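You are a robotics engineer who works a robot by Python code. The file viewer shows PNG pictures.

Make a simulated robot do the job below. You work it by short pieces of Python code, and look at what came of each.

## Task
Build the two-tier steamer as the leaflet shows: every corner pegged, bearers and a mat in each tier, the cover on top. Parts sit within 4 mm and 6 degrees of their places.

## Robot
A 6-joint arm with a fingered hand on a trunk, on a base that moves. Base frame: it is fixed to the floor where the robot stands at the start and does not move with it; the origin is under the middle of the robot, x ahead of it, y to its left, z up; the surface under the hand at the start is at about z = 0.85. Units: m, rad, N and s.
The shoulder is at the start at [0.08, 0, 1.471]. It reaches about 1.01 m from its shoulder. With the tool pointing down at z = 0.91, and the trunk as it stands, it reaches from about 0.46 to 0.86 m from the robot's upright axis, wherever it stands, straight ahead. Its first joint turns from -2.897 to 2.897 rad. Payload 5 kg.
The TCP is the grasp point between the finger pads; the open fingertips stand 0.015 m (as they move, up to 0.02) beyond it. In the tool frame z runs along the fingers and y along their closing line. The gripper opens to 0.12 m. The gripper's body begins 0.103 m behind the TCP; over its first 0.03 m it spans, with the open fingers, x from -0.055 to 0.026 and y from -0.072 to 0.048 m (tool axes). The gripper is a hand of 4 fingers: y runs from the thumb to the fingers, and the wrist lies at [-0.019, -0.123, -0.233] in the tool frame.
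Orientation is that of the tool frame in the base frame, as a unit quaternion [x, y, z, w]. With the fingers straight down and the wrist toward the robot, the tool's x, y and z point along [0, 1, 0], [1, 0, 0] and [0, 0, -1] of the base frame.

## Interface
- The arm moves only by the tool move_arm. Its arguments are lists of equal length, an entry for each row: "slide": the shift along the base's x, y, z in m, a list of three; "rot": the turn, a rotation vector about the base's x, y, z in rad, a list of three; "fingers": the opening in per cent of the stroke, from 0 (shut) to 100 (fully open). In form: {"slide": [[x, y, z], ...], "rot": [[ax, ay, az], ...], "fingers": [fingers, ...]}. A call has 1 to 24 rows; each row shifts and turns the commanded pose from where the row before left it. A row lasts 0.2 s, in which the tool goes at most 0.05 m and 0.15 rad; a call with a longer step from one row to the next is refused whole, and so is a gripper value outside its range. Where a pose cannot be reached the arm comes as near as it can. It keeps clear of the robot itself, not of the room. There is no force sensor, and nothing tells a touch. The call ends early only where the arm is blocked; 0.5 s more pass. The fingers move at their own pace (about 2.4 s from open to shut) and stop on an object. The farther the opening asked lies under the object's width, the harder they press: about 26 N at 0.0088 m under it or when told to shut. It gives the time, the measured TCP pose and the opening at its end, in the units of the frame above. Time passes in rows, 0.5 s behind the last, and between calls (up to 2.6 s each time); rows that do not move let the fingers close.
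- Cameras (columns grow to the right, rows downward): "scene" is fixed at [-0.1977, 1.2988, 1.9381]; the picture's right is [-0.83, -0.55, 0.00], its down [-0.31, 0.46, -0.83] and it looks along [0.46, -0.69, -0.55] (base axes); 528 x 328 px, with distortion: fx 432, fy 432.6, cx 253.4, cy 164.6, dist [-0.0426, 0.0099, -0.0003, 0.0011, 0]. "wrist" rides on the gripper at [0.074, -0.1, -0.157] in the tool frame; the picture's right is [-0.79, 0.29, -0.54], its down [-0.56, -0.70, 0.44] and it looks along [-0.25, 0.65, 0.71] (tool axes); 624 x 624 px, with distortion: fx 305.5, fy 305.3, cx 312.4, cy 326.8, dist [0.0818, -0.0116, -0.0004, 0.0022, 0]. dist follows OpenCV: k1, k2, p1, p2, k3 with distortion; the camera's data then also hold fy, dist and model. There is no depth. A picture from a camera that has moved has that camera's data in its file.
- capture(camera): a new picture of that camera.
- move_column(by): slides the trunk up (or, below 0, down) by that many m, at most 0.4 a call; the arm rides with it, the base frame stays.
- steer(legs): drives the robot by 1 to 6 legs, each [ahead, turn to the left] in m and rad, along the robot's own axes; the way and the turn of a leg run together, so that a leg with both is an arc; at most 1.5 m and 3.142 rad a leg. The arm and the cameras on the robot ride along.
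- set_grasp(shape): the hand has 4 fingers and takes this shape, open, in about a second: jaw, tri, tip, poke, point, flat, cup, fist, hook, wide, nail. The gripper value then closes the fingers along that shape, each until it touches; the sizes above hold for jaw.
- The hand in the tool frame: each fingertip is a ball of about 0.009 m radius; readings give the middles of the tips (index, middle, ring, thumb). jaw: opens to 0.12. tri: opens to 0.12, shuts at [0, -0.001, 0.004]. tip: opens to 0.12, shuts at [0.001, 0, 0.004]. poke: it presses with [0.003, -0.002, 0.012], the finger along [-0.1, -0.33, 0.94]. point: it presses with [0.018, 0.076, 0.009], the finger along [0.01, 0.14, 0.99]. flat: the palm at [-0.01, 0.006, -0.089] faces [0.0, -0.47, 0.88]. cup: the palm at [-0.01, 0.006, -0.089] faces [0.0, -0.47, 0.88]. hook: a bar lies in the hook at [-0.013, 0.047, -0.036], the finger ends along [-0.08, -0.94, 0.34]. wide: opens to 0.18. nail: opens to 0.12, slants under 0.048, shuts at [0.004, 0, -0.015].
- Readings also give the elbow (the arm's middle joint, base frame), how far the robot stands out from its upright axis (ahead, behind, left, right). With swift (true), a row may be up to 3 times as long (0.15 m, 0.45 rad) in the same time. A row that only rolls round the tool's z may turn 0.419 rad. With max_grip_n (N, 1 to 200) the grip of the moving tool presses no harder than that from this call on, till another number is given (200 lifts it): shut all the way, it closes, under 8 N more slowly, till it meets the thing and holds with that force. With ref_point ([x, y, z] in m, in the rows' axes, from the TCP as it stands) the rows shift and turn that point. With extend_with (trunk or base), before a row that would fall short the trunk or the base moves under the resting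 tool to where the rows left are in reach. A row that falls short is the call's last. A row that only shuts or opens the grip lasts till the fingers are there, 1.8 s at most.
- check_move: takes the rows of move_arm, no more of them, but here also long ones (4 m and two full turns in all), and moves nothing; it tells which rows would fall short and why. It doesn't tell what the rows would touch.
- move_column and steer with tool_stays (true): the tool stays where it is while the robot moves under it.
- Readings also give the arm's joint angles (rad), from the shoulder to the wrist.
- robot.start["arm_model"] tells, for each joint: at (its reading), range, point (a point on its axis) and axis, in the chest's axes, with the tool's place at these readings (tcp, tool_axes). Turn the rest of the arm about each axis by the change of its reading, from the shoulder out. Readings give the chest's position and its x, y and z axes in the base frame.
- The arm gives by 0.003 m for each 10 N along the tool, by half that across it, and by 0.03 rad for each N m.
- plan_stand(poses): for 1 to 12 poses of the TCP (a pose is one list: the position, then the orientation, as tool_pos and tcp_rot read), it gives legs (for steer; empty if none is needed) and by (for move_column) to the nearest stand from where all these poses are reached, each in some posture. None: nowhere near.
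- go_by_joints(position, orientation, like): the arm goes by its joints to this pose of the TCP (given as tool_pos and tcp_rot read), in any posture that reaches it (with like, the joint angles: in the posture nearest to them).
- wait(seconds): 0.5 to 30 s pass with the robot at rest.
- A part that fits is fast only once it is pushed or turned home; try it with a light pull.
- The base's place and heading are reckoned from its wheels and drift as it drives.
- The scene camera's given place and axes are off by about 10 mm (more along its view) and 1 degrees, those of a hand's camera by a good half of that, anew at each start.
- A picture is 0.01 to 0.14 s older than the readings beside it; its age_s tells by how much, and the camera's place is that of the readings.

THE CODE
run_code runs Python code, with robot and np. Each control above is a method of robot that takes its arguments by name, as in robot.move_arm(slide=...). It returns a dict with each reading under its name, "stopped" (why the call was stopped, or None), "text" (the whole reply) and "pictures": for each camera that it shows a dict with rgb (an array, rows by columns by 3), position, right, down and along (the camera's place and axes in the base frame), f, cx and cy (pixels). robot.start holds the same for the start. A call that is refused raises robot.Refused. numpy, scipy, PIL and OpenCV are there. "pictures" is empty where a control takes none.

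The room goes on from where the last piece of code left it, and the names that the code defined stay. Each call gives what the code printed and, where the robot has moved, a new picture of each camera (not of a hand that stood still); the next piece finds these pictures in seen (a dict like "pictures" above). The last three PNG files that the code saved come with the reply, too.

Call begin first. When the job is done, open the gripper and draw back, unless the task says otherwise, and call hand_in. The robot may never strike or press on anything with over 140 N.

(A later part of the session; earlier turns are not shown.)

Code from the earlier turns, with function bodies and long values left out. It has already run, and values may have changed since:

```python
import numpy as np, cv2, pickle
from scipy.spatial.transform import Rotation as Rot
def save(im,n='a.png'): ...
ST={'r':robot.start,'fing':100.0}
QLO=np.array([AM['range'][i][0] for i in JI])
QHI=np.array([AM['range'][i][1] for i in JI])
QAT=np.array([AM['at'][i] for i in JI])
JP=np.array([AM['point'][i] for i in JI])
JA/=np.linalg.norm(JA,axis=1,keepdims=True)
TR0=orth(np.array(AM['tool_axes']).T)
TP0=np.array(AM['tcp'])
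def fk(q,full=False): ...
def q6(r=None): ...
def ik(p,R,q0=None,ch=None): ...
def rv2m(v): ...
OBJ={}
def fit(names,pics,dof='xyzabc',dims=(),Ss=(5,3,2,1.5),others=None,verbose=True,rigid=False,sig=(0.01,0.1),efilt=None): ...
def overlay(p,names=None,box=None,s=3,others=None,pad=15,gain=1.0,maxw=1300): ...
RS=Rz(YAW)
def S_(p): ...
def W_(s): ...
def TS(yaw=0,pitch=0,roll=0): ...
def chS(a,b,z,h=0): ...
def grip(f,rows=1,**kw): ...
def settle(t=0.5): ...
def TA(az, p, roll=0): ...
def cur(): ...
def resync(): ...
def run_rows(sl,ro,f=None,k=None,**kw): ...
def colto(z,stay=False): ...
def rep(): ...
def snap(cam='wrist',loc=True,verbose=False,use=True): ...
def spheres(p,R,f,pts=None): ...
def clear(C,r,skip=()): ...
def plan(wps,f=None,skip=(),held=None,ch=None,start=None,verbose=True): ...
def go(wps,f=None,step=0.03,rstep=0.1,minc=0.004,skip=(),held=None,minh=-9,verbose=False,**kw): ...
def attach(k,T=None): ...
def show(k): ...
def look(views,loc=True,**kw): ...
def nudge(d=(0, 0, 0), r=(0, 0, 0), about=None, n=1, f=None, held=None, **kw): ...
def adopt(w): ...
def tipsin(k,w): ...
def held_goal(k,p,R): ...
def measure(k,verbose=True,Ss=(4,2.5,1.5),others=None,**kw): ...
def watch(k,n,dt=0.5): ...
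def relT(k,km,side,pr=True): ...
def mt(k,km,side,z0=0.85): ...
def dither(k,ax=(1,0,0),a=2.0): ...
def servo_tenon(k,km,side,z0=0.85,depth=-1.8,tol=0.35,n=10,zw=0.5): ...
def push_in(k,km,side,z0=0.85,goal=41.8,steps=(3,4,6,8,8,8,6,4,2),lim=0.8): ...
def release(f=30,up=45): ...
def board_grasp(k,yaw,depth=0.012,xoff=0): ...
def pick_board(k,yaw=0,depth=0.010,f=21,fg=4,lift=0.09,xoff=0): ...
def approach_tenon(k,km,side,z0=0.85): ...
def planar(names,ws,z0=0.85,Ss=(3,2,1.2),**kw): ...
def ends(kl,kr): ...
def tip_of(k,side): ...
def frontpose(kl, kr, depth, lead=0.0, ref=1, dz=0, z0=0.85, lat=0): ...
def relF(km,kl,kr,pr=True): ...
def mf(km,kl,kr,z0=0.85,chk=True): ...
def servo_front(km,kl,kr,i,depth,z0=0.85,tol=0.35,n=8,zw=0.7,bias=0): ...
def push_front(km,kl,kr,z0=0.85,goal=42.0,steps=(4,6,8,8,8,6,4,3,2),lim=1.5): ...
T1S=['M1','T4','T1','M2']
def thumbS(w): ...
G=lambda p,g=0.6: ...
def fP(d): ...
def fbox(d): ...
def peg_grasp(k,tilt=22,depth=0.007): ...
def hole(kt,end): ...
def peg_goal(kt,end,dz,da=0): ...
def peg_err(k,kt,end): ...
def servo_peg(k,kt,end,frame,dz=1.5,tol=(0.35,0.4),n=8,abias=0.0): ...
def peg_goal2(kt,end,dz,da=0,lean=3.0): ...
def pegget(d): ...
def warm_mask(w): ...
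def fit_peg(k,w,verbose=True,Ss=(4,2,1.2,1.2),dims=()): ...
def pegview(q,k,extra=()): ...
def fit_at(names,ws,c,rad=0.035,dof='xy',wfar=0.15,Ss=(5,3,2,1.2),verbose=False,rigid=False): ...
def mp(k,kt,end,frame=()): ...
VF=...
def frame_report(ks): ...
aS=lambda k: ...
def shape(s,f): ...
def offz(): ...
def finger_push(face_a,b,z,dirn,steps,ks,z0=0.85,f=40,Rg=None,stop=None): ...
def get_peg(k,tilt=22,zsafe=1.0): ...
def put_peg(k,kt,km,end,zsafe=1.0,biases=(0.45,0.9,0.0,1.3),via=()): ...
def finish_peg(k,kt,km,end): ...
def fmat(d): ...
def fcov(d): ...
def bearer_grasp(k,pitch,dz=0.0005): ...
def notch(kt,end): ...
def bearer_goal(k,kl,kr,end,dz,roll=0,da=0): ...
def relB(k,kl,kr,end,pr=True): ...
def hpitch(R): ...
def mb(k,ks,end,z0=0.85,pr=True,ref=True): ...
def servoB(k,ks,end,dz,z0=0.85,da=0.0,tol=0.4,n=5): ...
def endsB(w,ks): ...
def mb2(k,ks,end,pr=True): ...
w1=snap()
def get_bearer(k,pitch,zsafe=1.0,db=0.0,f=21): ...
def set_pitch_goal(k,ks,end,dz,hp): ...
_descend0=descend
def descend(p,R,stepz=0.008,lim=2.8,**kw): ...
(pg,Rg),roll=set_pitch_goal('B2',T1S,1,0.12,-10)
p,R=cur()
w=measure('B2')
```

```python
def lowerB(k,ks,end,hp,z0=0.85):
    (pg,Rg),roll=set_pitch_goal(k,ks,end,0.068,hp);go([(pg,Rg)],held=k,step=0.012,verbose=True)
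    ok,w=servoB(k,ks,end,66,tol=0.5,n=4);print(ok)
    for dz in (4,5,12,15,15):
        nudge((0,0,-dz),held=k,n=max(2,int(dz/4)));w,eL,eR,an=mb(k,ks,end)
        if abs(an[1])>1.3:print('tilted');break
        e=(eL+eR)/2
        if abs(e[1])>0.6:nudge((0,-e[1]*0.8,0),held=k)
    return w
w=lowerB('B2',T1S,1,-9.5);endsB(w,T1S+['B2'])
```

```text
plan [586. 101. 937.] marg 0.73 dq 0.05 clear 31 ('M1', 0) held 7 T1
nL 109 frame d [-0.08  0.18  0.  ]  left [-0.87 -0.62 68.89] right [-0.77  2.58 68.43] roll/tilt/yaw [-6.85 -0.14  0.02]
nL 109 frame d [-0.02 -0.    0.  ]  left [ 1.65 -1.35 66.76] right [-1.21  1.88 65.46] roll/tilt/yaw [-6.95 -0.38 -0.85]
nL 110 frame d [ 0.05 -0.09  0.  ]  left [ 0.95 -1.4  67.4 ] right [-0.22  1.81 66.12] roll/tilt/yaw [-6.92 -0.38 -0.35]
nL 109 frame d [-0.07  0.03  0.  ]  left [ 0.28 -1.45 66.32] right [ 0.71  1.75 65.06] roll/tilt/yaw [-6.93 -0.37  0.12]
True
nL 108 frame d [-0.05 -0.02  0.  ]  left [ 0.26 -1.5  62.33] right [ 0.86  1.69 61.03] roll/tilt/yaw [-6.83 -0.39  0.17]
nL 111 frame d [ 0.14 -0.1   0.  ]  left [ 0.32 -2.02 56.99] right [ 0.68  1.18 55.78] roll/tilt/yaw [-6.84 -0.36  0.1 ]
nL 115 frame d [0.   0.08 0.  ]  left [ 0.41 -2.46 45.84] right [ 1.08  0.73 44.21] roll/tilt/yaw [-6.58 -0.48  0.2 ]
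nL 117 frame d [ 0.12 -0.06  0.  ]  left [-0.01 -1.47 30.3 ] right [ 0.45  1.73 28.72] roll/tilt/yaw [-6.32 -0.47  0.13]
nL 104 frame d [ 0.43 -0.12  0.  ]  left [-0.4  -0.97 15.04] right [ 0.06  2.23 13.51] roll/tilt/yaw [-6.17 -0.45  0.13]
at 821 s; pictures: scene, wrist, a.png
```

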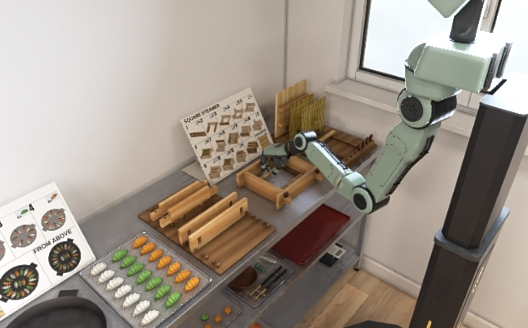

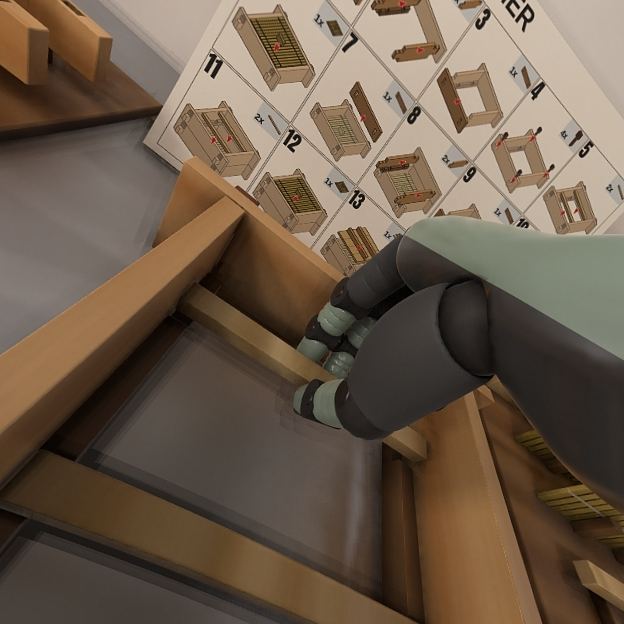

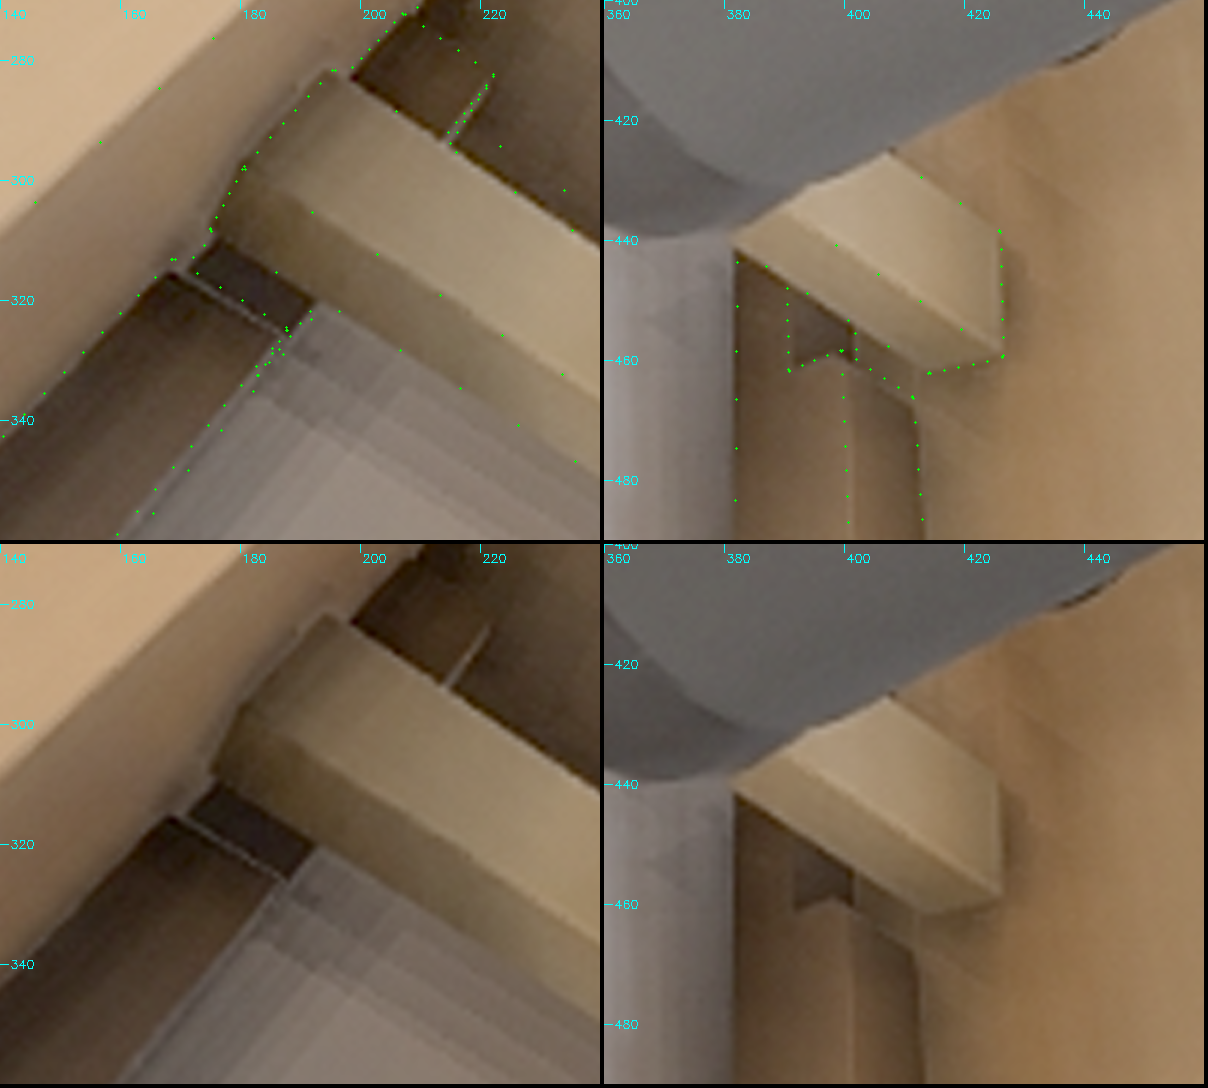

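```python
def seatB(k,ks,end,da=0.1,goal=3.5):
    w,eL,eR,an=mb2(k,ks,end)
    for i in range(8):
        e=(eL+eR)/2
        if e[2]<goal+0.7:break
        nudge((da-e[0] if abs(e[0]-da)>0.45 and e[2]>10 else 0,-e[1]*0.7 if abs(e[1])>0.7 else 0,-min(3,e[2]-goal)),held=k,n=2);w,eL,eR,an=mb2(k,ks,end)
        if offz()[2]>1.8:print('blocked');break
    return w
w=seatB('B2',T1S,1);endsB(w,T1S+['B2'])
```

```text
nL 105 frame d [ 0.01 -0.02  0.  ] offz [-0.1  0.1 -0.3]  left [-0.38 -0.99 15.05] right [ 0.06  2.21 13.51] roll/tilt/yaw [-6.17 -0.46  0.12]
nL 105 frame d [1.48 0.07 0.  ] offz [-0.4 -0.2 -0.2]  left [-2.18 -1.48 13.67] right [-2.    1.74 11.09] roll/tilt/yaw [-6.19 -0.76  0.05]
nL 106 frame d [ 2.63 -0.3   0.  ] offz [-0.5  0.3  0.9]  left [-2.79 -1.59 11.29] right [-2.71  1.62  8.83] roll/tilt/yaw [-6.36 -0.73  0.02]
nL 102 frame d [2.29 0.12 0.  ] offz [-0.3 -0.3 -0.4]  left [-2.28 -1.56 10.34] right [-2.31  1.64  8.02] roll/tilt/yaw [-6.8  -0.69 -0.01]
nL 103 frame d [ 0.62 -0.08  0.  ] offz [-0.4 -0.3  0.1]  left [-2.31 -1.46  9.6 ] right [-2.54  1.75  7.3 ] roll/tilt/yaw [-6.99 -0.68 -0.07]
nL 102 frame d [ 0.67 -0.48  0.  ] offz [-0.6 -0.8  0.5]  left [-2.4  -1.54  5.82] right [-3.    1.66  3.73] roll/tilt/yaw [-7.08 -0.62 -0.18]
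nL 102 frame d [-0.07  0.08  0.  ] offz [-0.8 -0.7  0.2]  left [-2.33 -1.56  5.7 ] right [-2.87  1.65  3.69] roll/tilt/yaw [-7.15 -0.6  -0.16]
nL 102 frame d [-0.    0.08  0.  ] offz [-0.7 -0.8 -0. ]  left [-2.35 -1.6   5.57] right [-2.87  1.61  3.63] roll/tilt/yaw [-7.22 -0.57 -0.15]
nL 101 frame d [0.03 0.   0.  ] offz [-0.4 -0.6  0.2]  left [-2.35 -1.6   5.27] right [-2.87  1.6   3.36] roll/tilt/yaw [-7.27 -0.57 -0.15]
at 830 s; pictures: scene, wrist, a.png
```

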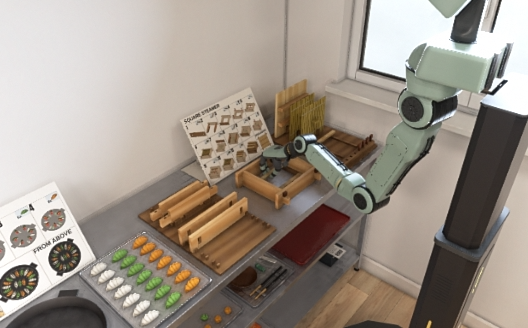

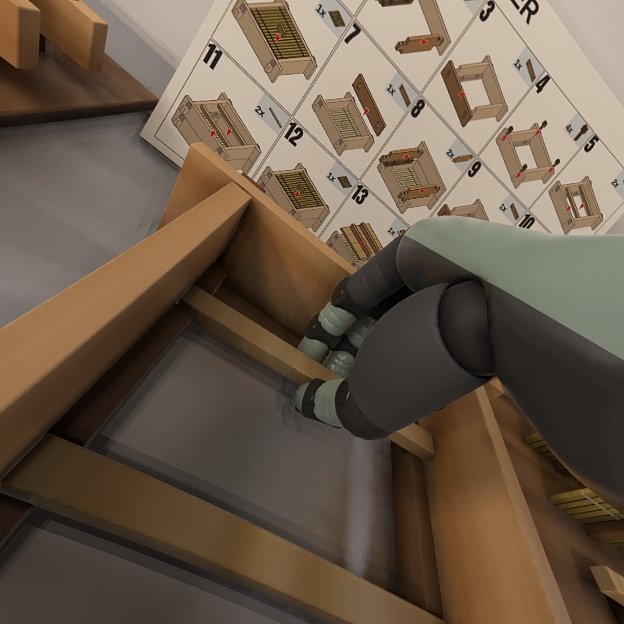

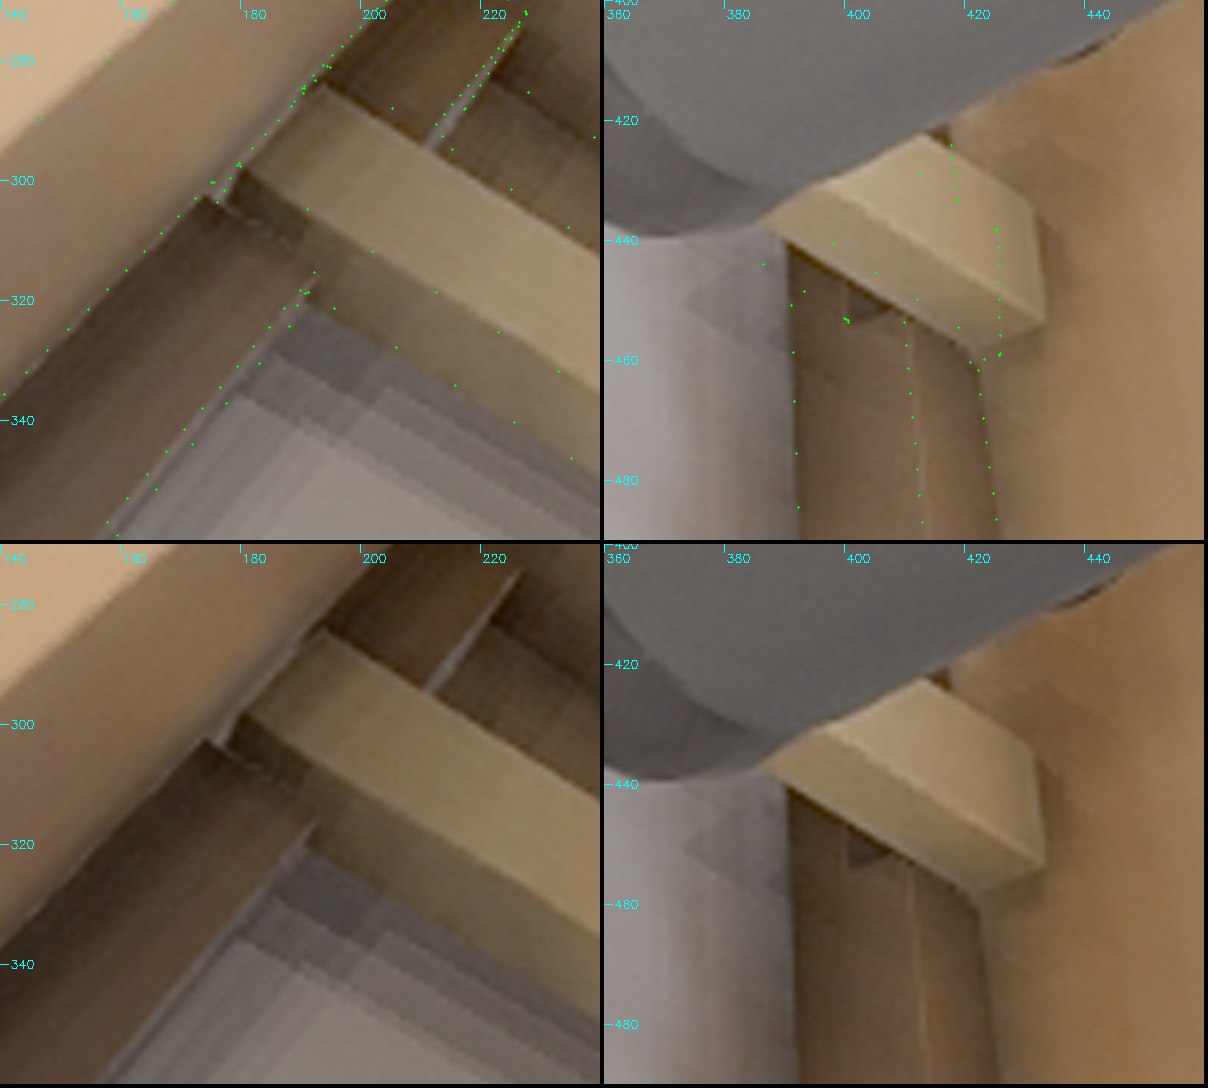

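```python
o=OBJ['B2'];o['R']=Rot.from_rotvec(W_([np.radians(-3.2),0,np.radians(0.8)])).as_matrix()@o['R'];o['p']=o['p']+W_([0.0015,0,0.001])
fit('B2',[w],Ss=(4,2.5,1.5),sig=(0.003,0.05));planar(T1S,[w],0.85);relB('B2','T4','T1',1);attach('B2',(w['T'],w['TR']));tipsin('B2',w)
endsB(w,T1S+['B2']);save(overlay(w,T1S+['B1','B2'],s=2,gain=1.5),'b.png')
```

```text
fit n 67 med 0.068 inl 0.97 sd [0.96 0.23 0.87 0.74 1.49 0.72]
  B2 S [593.   99.2 864.5] zyx [89.61  2.3  -2.14]
fit n 314 med 0.109 inl 0.95 sd [0.85 0.21 0.52]
  M1 S [652.1  99.7 850. ] zyx [90.11  0.    0.  ]
  T4 S [545.1 205.  850. ] zyx [179.84   0.     0.  ]
  T1 S [544.3  -6.1 850. ] zyx [-0.24  0.    0.  ]
  M2 S [440.3 100.6 850. ] zyx [89.89  0.    0.  ]
  left [-1.42 -2.07  1.64] right [-1.98  1.84  9.41] roll/tilt/yaw [-2.14  2.3  -0.17]
tips in B2 [array([ 12. , -14.6,   5.6]), array([ -9.6, -15.5,   5.5]), array([-35.2,  17.4,  83.6]), array([ 1. , 15.3,  4.1])]
at 830 s; pictures: a.png, b.png
```

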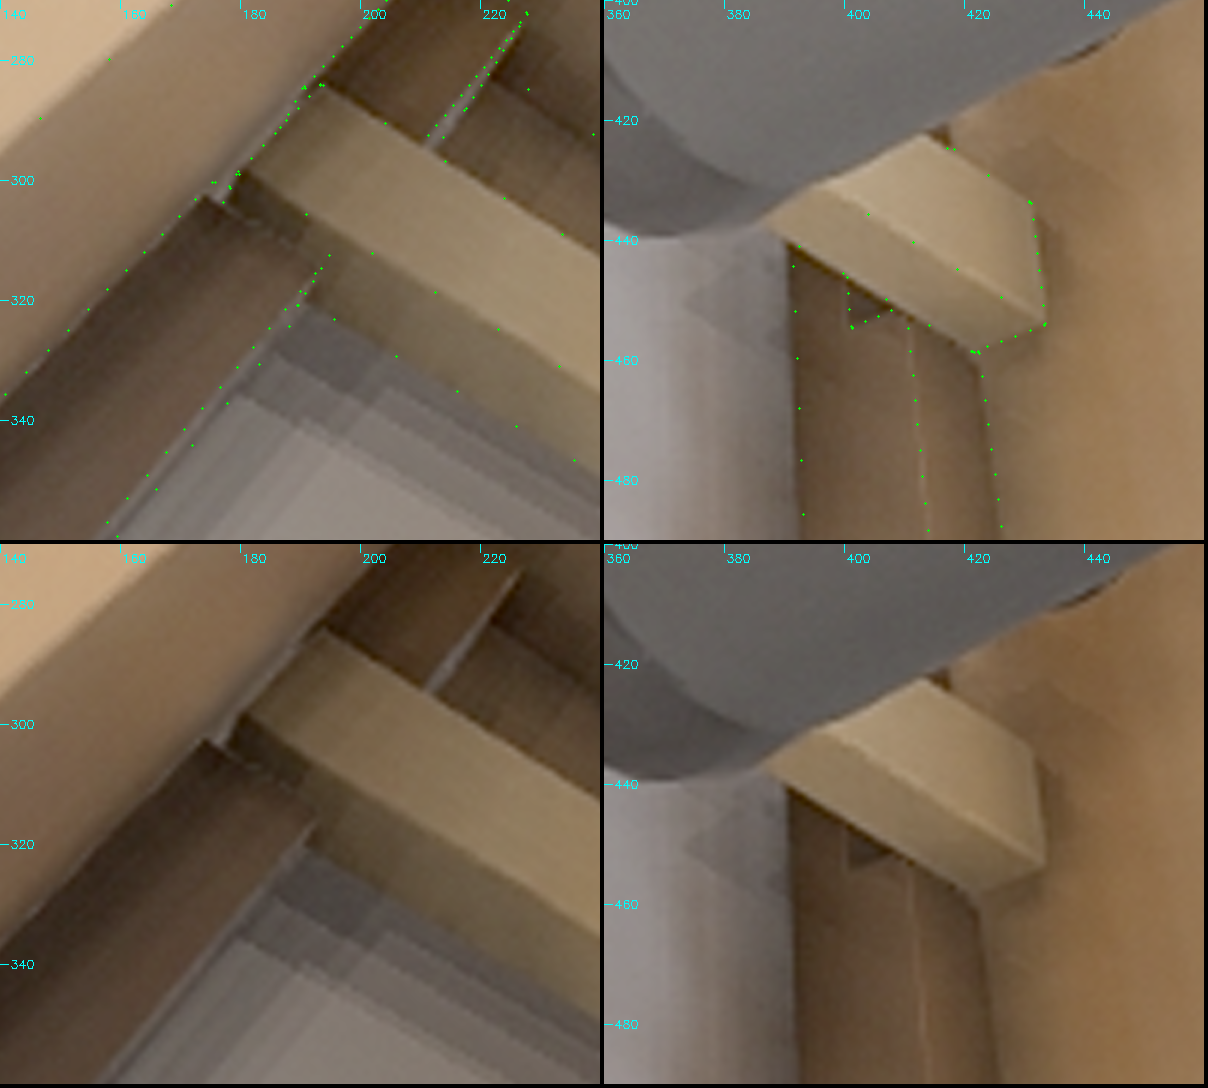

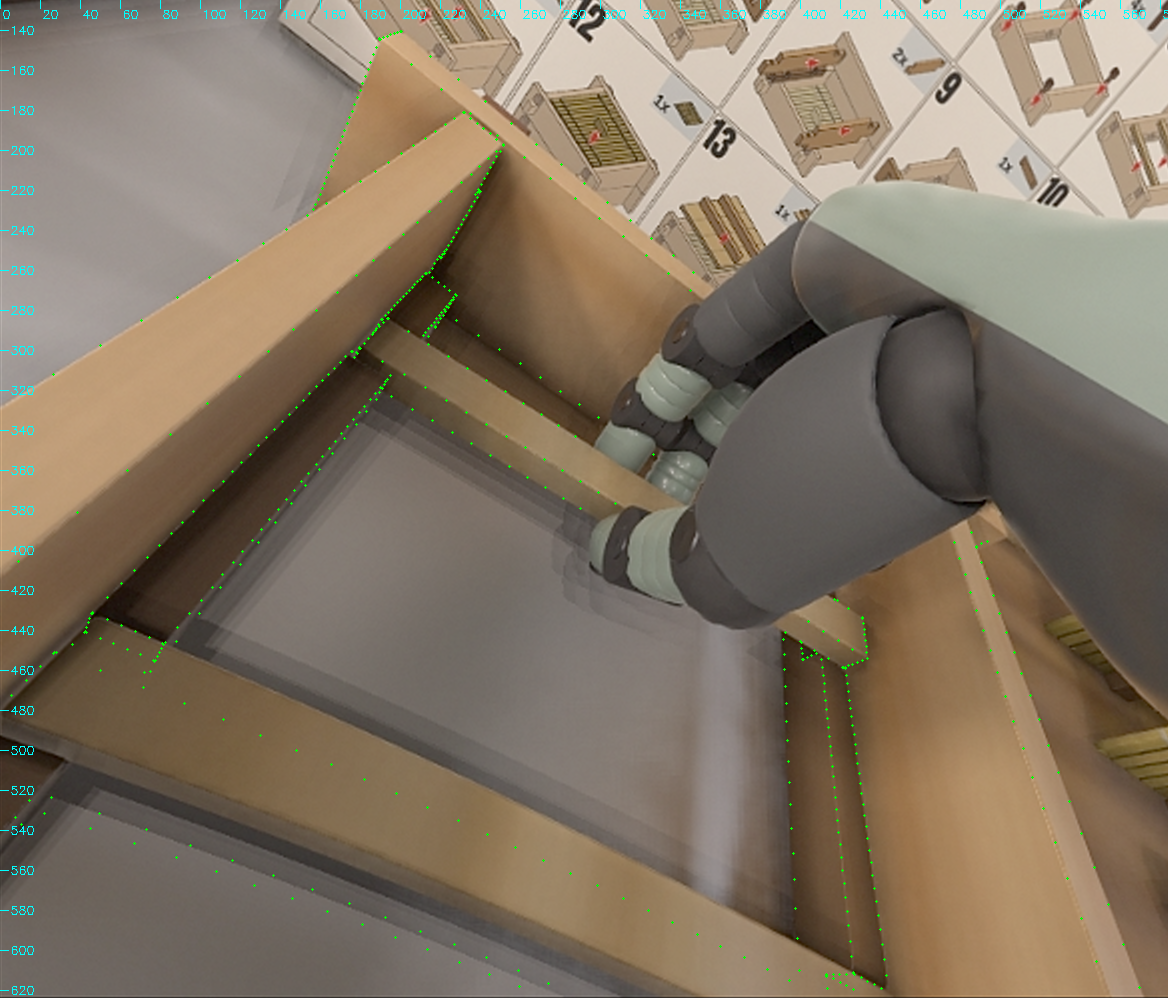

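```python
o=OBJ['B2'];s=np.sign(S_(o['R'][:,0])[1]);pl=lambda:OBJ['B2']['p']+OBJ['B2']['R']@[s*0.09,0,0.005]
nudge((0.5,0,0.5),(0,-5,0),about=OBJ['B2']['p']+[0,0,0.004],held='B2',n=4);w,eL,eR,an=mb2('B2',T1S,1)
nudge((0,0,0),(0,0,0.55),about=pl(),held='B2',n=2);w,eL,eR,an=mb2('B2',T1S,1)
fit('B2',[w],Ss=(3,2,1.2),sig=(0.002,0.03));relB('B2','T4','T1',1);attach('B2',(w['T'],w['TR']))
endsB(w,T1S+['B2'])
```

```text
off by [-0.2 -0.3 -3.6] [ 0.33  1.1  -0.08]
nL 109 frame d [-2.09 -0.11  0.  ] offz [-0.6  0.1  0.8]  left [ 2.29 -2.46 -1.2 ] right [0.93 1.42 5.3 ] roll/tilt/yaw [-6.09  1.93 -0.41]
nL 108 frame d [ 0.24 -0.02  0.  ] offz [-0.9 -0.1  0.6]  left [ 1.66 -2.21 -1.22] right [2.   1.65 5.1 ] roll/tilt/yaw [-6.23  1.87  0.1 ]
fit n 59 med 0.121 inl 0.97 sd [1.35 0.29 1.05 0.91 1.41 1.01]
  B2 S [592.7  99.1 861.9] zyx [88.41  1.27 -6.54]
  left [ 2.23 -2.03  0.73] right [-2.48  1.85  5.03] roll/tilt/yaw [-6.54  1.27 -1.4 ]
at 833 s; pictures: scene, wrist, a.png
```

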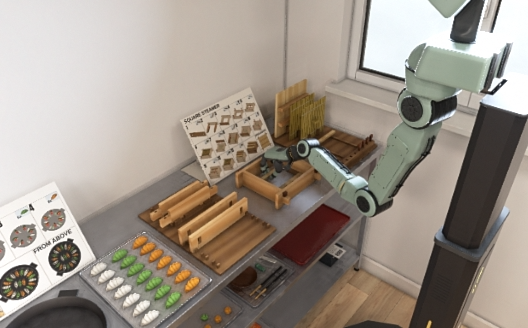

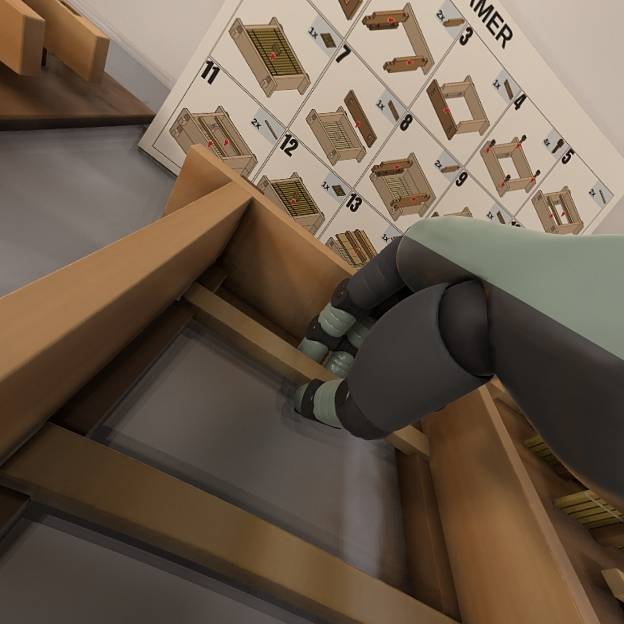

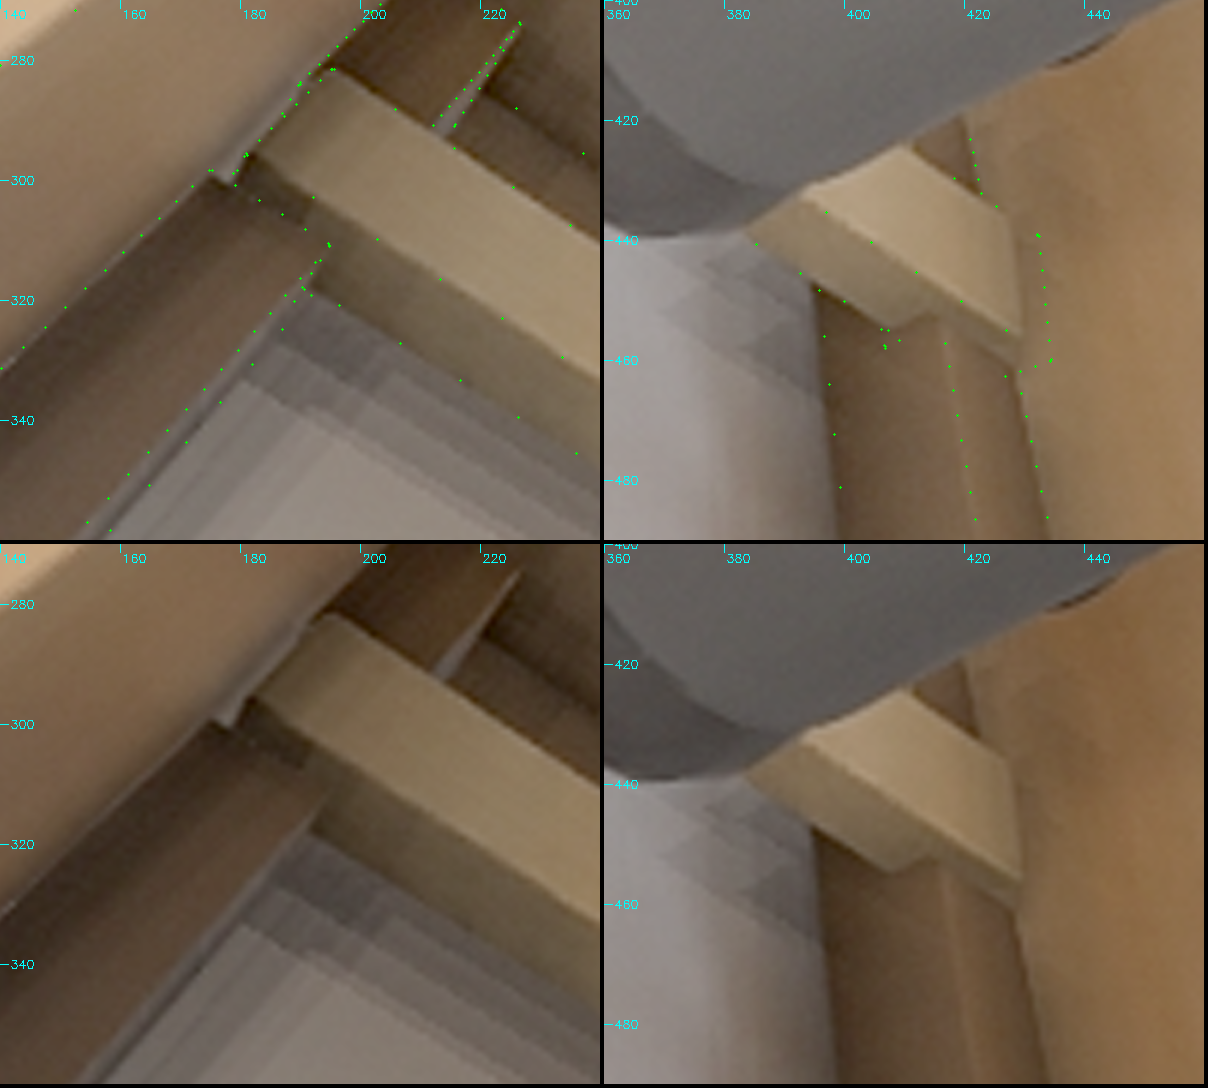

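```python
for i in range(4):
    d=S_(OBJ['M1']['p'])[0]*1e3-643.3
    if d<0.7:break
    nudge((-min(3.5,d),0,0),n=4);settle();w=snap();adopt(w);fit(T1S,[w],dof='xyc',rigid=True,Ss=(8,5,3,1.2),verbose=False);show('M1');print(offz())
run_rows(np.zeros((4,3)),np.zeros((4,3)),[10,13,15,17],k=0);grip(17,2);settle();w1=snap()
nudge((-1,0,15),n=3);nudge((-12,0,50),n=3);settle();w=snap();adopt(w)
planar(T1S,[w],0.85)
for k,e in (('B1',-1),('B2',1)):
    OBJ[k]['p'],OBJ[k]['R']=bearer_goal(k,'T4','T1',e,0);fit(k,[w],Ss=(3,2,1.2),verbose=False);relB(k,'T4','T1',e)
endsB(w1,T1S+['B2']);save(overlay(w,T1S+['B1','B2'],s=2,gain=1.8),'b.png')
```

```text
M1 S [650.3  99.7 850. ] zyx [90.19  0.    0.  ]
[-0.2417 -0.6257  0.358 ]
  M1 S [646.7  99.5 850. ] zyx [90.15  0.    0.  ]
[-0.7762 -0.4604 -0.3127]
  M1 S [642.4  99.4 850. ] zyx [90.13  0.    0.  ]
[-0.744  -0.059  -0.0776]
  off by [-3.1  0.5 -2.9] [0.04 0.25 0.08]
  off by [-2.2  0.8 -3. ] [-0.03  0.18  0.03]
fit n 327 med 0.102 inl 0.97 sd [0.58 0.16 0.37]
  M1 S [641.6  99.7 850. ] zyx [90.09  0.    0.  ]
  T4 S [535.7 204.8 850. ] zyx [179.83   0.     0.  ]
  T1 S [535.2  -6.  850. ] zyx [0.15 0.   0.  ]
  M2 S [430.6 100.2 850. ] zyx [89.92  0.    0.  ]
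  left [ 0.53 -1.36  1.48] right [1.06 2.31 0.27] roll/tilt/yaw [ 0.87 -0.36  0.15]
  left [ 0.48 -1.72  1.28] right [ 1.63  1.39 -0.12] roll/tilt/yaw [-0.62 -0.41  0.34]
at 844 s; pictures: scene, wrist, a.png, b.png
```

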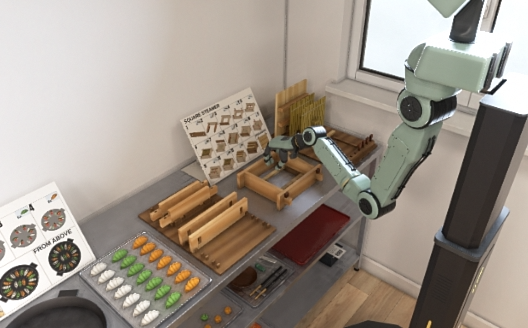

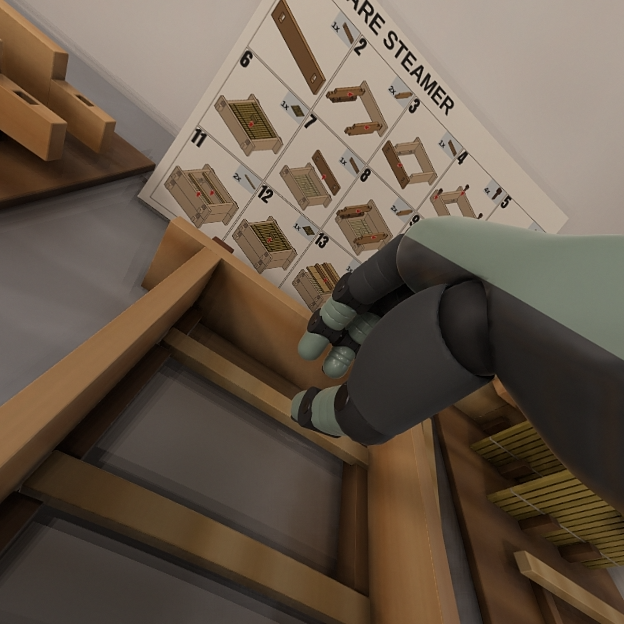

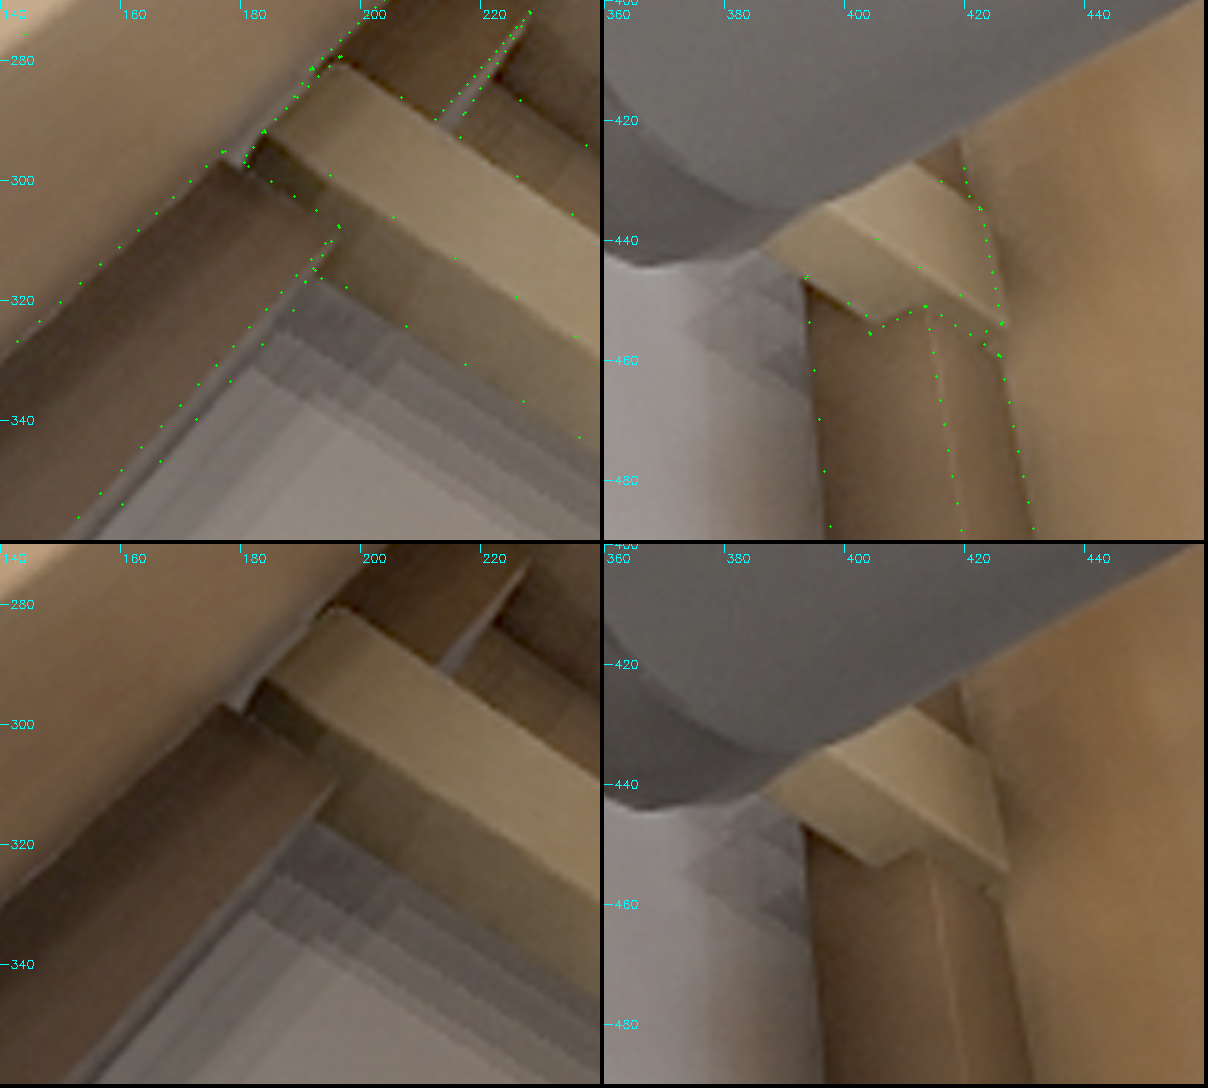

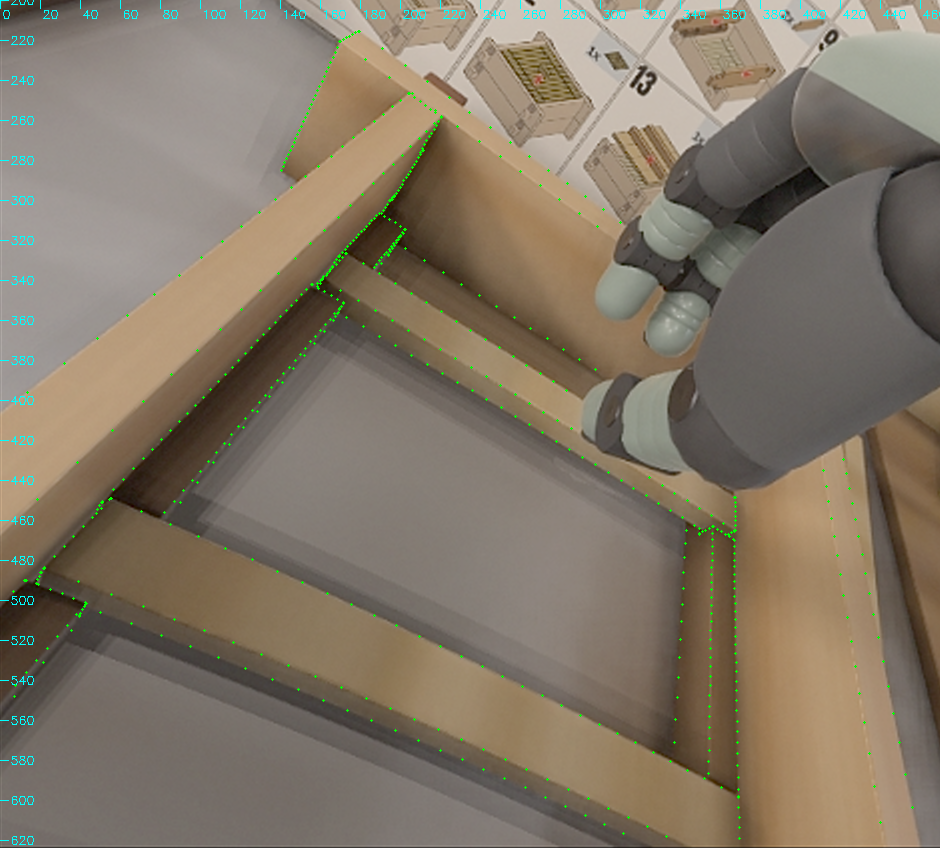

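```python
go([(W_([0.52,0.05,1.08]),TS(0,0))],verbose=True);settle();rep();print(ST['r']['stands out'],ST['r']['trunk travel left (down, up)'])
print('JP',np.round(JP,3),'JA',np.round(JA,3),'QAT',np.round(QAT,2),'TP0',TP0,TR0.round(2))
pp,RR=fk(q6())[:2];out=fk(q6(),full=True);print(len(out),[np.shape(x) for x in out])
def sols(p,R,ch=None,n=40,seed=0):
    rg=np.random.default_rng(seed);S=[]
    for i in range(n):
        q,m=ik(p,R,q0=rg.uniform(QLO*0.8,QHI*0.8),ch=ch)
        if m>-1 and not any(np.abs(q-s[0]).max()<0.05 for s in S):S.append((q,m))
    return sorted(S,key=lambda s:-s[1])
RUP=TA(0,0,180);print((RS.T@RUP).round(2))
for cz in (1.35,1.45,1.55):
  for b in (0.21,0.0):
    print(cz,b,[(q.round(2).tolist(),round(m,2)) for q,m in sols(W_([0.622,-0.2815,0.955]),RUP,ch=chS(-0.10,b,cz,-1))])
```

```text
plan [ 520.   50. 1080.] marg 0.19 dq 0.09 clear 50 ('M1', 6)
t 846.2 S [ 520.2   50.2 1080.6] rv [-0.08  0.01 -0.01] w 0.0204 q [ 0.372  0.431  2.009  0.234 -1.822 -0.253] cz 1.4328 stop None
[0.693, 0.296, 0.338, 0.338] [-0.71, 0.13]
JP [[ 0.08   0.     0.105]
 [ 0.08   0.     0.   ]
 [ 0.334 -0.15  -0.282]
 [ 0.419 -0.201 -0.222]
 [ 0.544 -0.275 -0.043]
 [ 0.587 -0.275 -0.099]] JA [[ 0.    -0.    -1.   ]
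 [-0.509 -0.861  0.   ]
 [-0.509 -0.861  0.   ]
 [ 0.542 -0.321  0.776]
 [-0.268 -0.942 -0.202]
 [ 0.602 -0.    -0.799]] QAT [ 0.53  0.71  1.75  0.33 -1.87 -0.34] TP0 [ 0.6675 -0.2553 -0.2759] [[ 0.  1.  0.]
 [ 1.  0. -0.]
 [-0.  0. -1.]]
4 [(3,), (3, 3), (6, 3), (6, 3)]
[[ 0. -0.  1.]
 [-1. -0. -0.]
 [ 0. -1. -0.]]
1.35 0.21 [([0.84, 0.67, 1.09, 0.72, -1.15, 2.19], np.float64(0.81)), ([0.84, 0.67, 1.09, -2.42, 1.15, -0.95], np.float64(0.44)), ([-2.3, -1.65, 1.09, -1.37, -0.66, 0.72], np.float64(-0.5)), ([0.84, 1.46, -0.67, -1.67, 0.65, -2.05], np.float64(-0.7)), ([0.84, 1.46, -0.67, 1.47, -0.65, 1.09], np.float64(-0.7)), ([0.84, 0.67, 1.09, 3.86, 1.15, -0.95], np.float64(-1.0))]
1.35 0.0 [([0.55, 0.31, 1.69, 0.48, -1.2, 2.59], np.float64(0.42)), ([0.55, 0.31, 1.69, -2.66, 1.2, -0.55], np.float64(0.2)), ([-2.59, -1.81, 1.69, -0.63, -0.82, 0.09], np.float64(-0.66)), ([0.55, 0.31, 1.69, 0.48, -1.2, -3.7], np.float64(-0.69)), ([0.55, 0.31, 1.69, 3.62, 1.2, -0.55], np.float64(-0.76)), ([3.69, -1.81, 1.69, -3.77, 0.82, -3.05], np.float64(-0.91)), ([3.69, -1.81, 1.69, -3.77, 0.82, 3.23], np.float64(-0.91))]
1.45 0.21 [([0.84, 0.7, 0.72, 0.86, -0.92, 1.93], np.float64(0.69)), ([0.84, 0.7, 0.72, -2.28, 0.92, -1.22], np.float64(0.58)), ([-2.3, -1.36, 0.72, 1.67, 0.65, -2.3], np.float64(-0.21)), ([-2.3, -1.36, 0.72, -1.47, -0.65, 0.84], np.float64(-0.21)), ([0.84, 1.17, -0.31, -1.77, 0.66, -1.93], np.float64(-0.34)), ([0.84, 1.17, -0.31, 1.38, -0.66, 1.21], np.float64(-0.34))]
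1.45 0.0 [([0.55, 0.26, 1.45, 0.55, -0.95, 2.43], np.float64(0.57)), ([0.55, 0.26, 1.45, -2.59, 0.95, -0.71], np.float64(0.28)), ([-2.59, -1.57, 1.45, 2.52, 0.83, -3.06], np.float64(-0.42)), ([-2.59, -1.57, 1.45, -0.62, -0.83, 0.09], np.float64(-0.42)), ([0.55, 0.26, 1.45, 3.7, 0.95, -0.71], np.float64(-0.83)), ([0.55, 0.26, 1.45, 0.55, -0.95, -3.85], np.float64(-0.85)), ([3.69, -1.57, 1.45, -3.76, 0.83, 3.23], np.float64(-0.9)), ([3.69, -1.57, 1.45, -3.76, 0.83, -3.06], np.float64(-0.9))]
1.55 0.21 []
1.55 0.0 [([0.55, 0.3, 1.11, 0.73, -0.7, 2.18], np.float64(0.82)), ([0.55, 0.3, 1.11, -2.41, 0.7, -0.96], np.float64(0.45)), ([-2.59, -1.3, 1.11, 2.47, 0.77, -2.99], np.float64(-0.15)), ([-2.59, -1.3, 1.11, -0.67, -0.77, 0.15], np.float64(-0.15)), ([0.55, 1.11, -0.69, -0.86, 0.6, -2.74], np.float64(-0.73)), ([0.55, 1.11, -0.69, 2.28, -0.6, 0.4], np.float64(-0.73)), ([3.69, -1.3, 1.11, -3.81, 0.77, 3.29], np.float64(-0.95)), ([3.69, -1.3, 1.11, -3.81, 0.77, -2.99], np.float64(-0.95))]
at 846 s; pictures: scene, wrist
```

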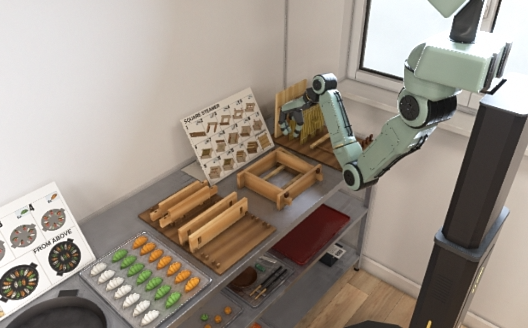

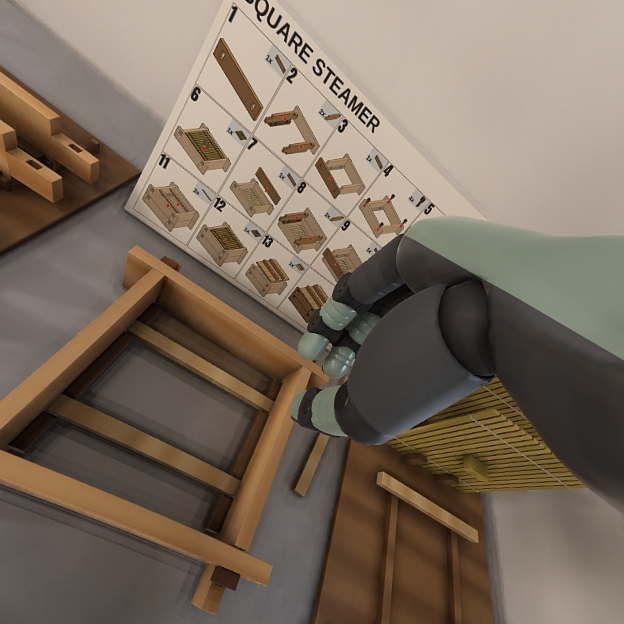

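```python
_sph0=spheres
def spheres(p,R,f,pts=None):
    C,r=_sph0(p,R,f,pts)[:2];g=0.009+0.06*f/100
    ex=np.array([[x,0.041+0.45*g-0.0,-0.040] for x in (0.010,-0.012)])
    return np.vstack([C,p+ex@R.T]),np.r_[r,0.013,0.013]
print(len(_sph0(np.zeros(3),np.eye(3),14)),spheres(np.zeros(3),np.eye(3),14)[0][-1])
UAX=W_([1,0,-1])/np.sqrt(2)
def RROT(phi): return rv2m(UAX*np.radians(phi))@TS(0)
RUP=TA(0,4,180)
PR=W_([0.51,-0.02,1.07])
colto(1.44)
wps=[(PR,RROT(a)) for a in (0,45,90,135,180)]+[(W_([0.53,-0.2815,1.0]),RUP),(W_([0.57,-0.2815,0.962]),RUP)]
plan(wps,f=25)
print(Rot.from_matrix(RROT(180).T@RUP).magnitude())
```

```text
2 [-0.012   0.0488 -0.04  ]
  plan [ 510.  -20. 1070.] marg 0.19 dq 0.04 clear 137 ('T1', 9)
  plan [ 510.  -20. 1070.] marg 0.23 dq 0.07 clear 124 ('T1', 6)
  plan [ 510.  -20. 1070.] marg 0.27 dq 0.07 clear 105 ('T1', 6)
  plan [ 510.  -20. 1070.] marg 0.38 dq 0.08 clear 93 ('M2', 8)
  plan [ 510.  -20. 1070.] marg 0.35 dq 0.09 clear 86 ('T1', 24)
  plan [ 530. -282. 1000.] marg 0.38 dq 0.08 clear 44 ('sill', 17)
  plan [ 570. -282.  962.] marg 0.77 dq 0.08 clear 33 ('sill', 17)
0.06981317007977306
at 847 s; pictures: scene, wrist
```

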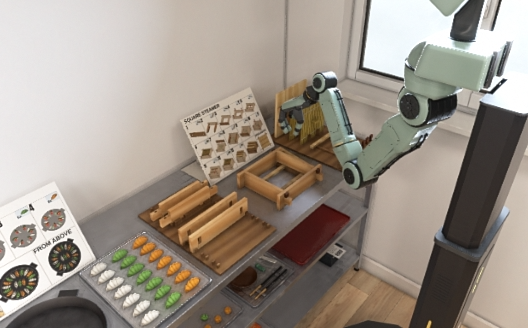

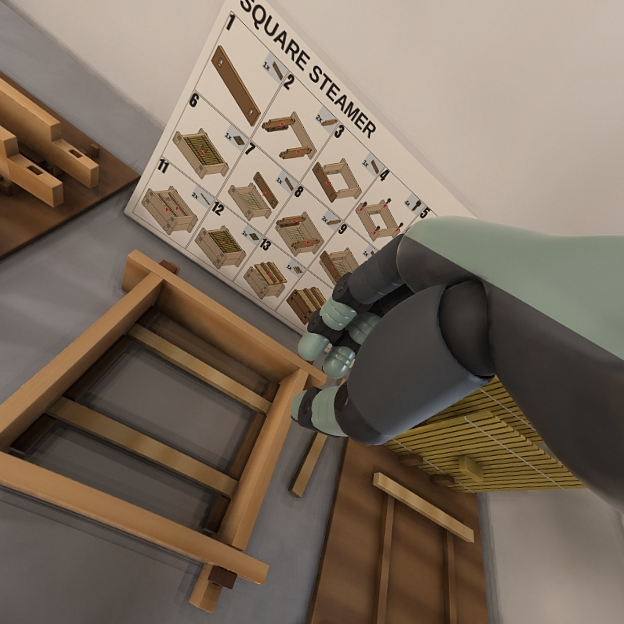

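```python
grip(22)
ws=look([VF[4],VF[0],VF[1]]);planar(T1S,ws,0.85)
for k,e in (('B1',-1),('B2',1)):
    OBJ[k]['p'],OBJ[k]['R']=bearer_goal(k,'T4','T1',e,0);fit(k,ws,Ss=(3,2,1.2),verbose=False);relB(k,'T4','T1',e)
frame_report(T1S)
go(wps,verbose=False);settle();rep();w=snap();print(w['nL']);adopt(w)
save(overlay(w,['Mat1','B3'],s=2,gain=1.3))
```

```text
fit n 1432 med 0.127 inl 0.96 sd [0.16 0.11 0.09]
  M1 S [641.1  99.6 850. ] zyx [90.03  0.    0.  ]
  T4 S [535.8 204.9 850. ] zyx [179.81   0.     0.  ]
  T1 S [535.8  -5.7 850. ] zyx [-0.07  0.    0.  ]
  M2 S [430.   99.9 850. ] zyx [89.82  0.    0.  ]
  left [ 0.78 -1.63  1.  ] right [0.43 1.69 0.99] roll/tilt/yaw [ 0.13 -0.   -0.1 ]
  left [ 0.81 -1.78  0.97] right [0.21 1.32 1.14] roll/tilt/yaw [-0.93  0.05 -0.18]
  tip depth 41.38 lat -0.17 z 0.00 | yaw -0.22 pitch 0.00 roll 0.00
  tip depth 41.27 lat -0.47 z 0.00 | yaw -0.10 pitch 0.00 roll 0.00
  L depth 41.30 lat -0.34 z 0.20 | R depth 40.64 lat 0.57 z 0.20 | yaw -0.18 pitch 0.00 roll 0.00
t 865.8 S [ 571.6 -282.1  962.3] rv [-122.37    0.06  131.56] w 0.0246 q [ 0.881  0.569  1.079  0.702 -1.136  2.121] cz 1.4364 stop None
101
at 866 s; pictures: scene, wrist, a.png
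```

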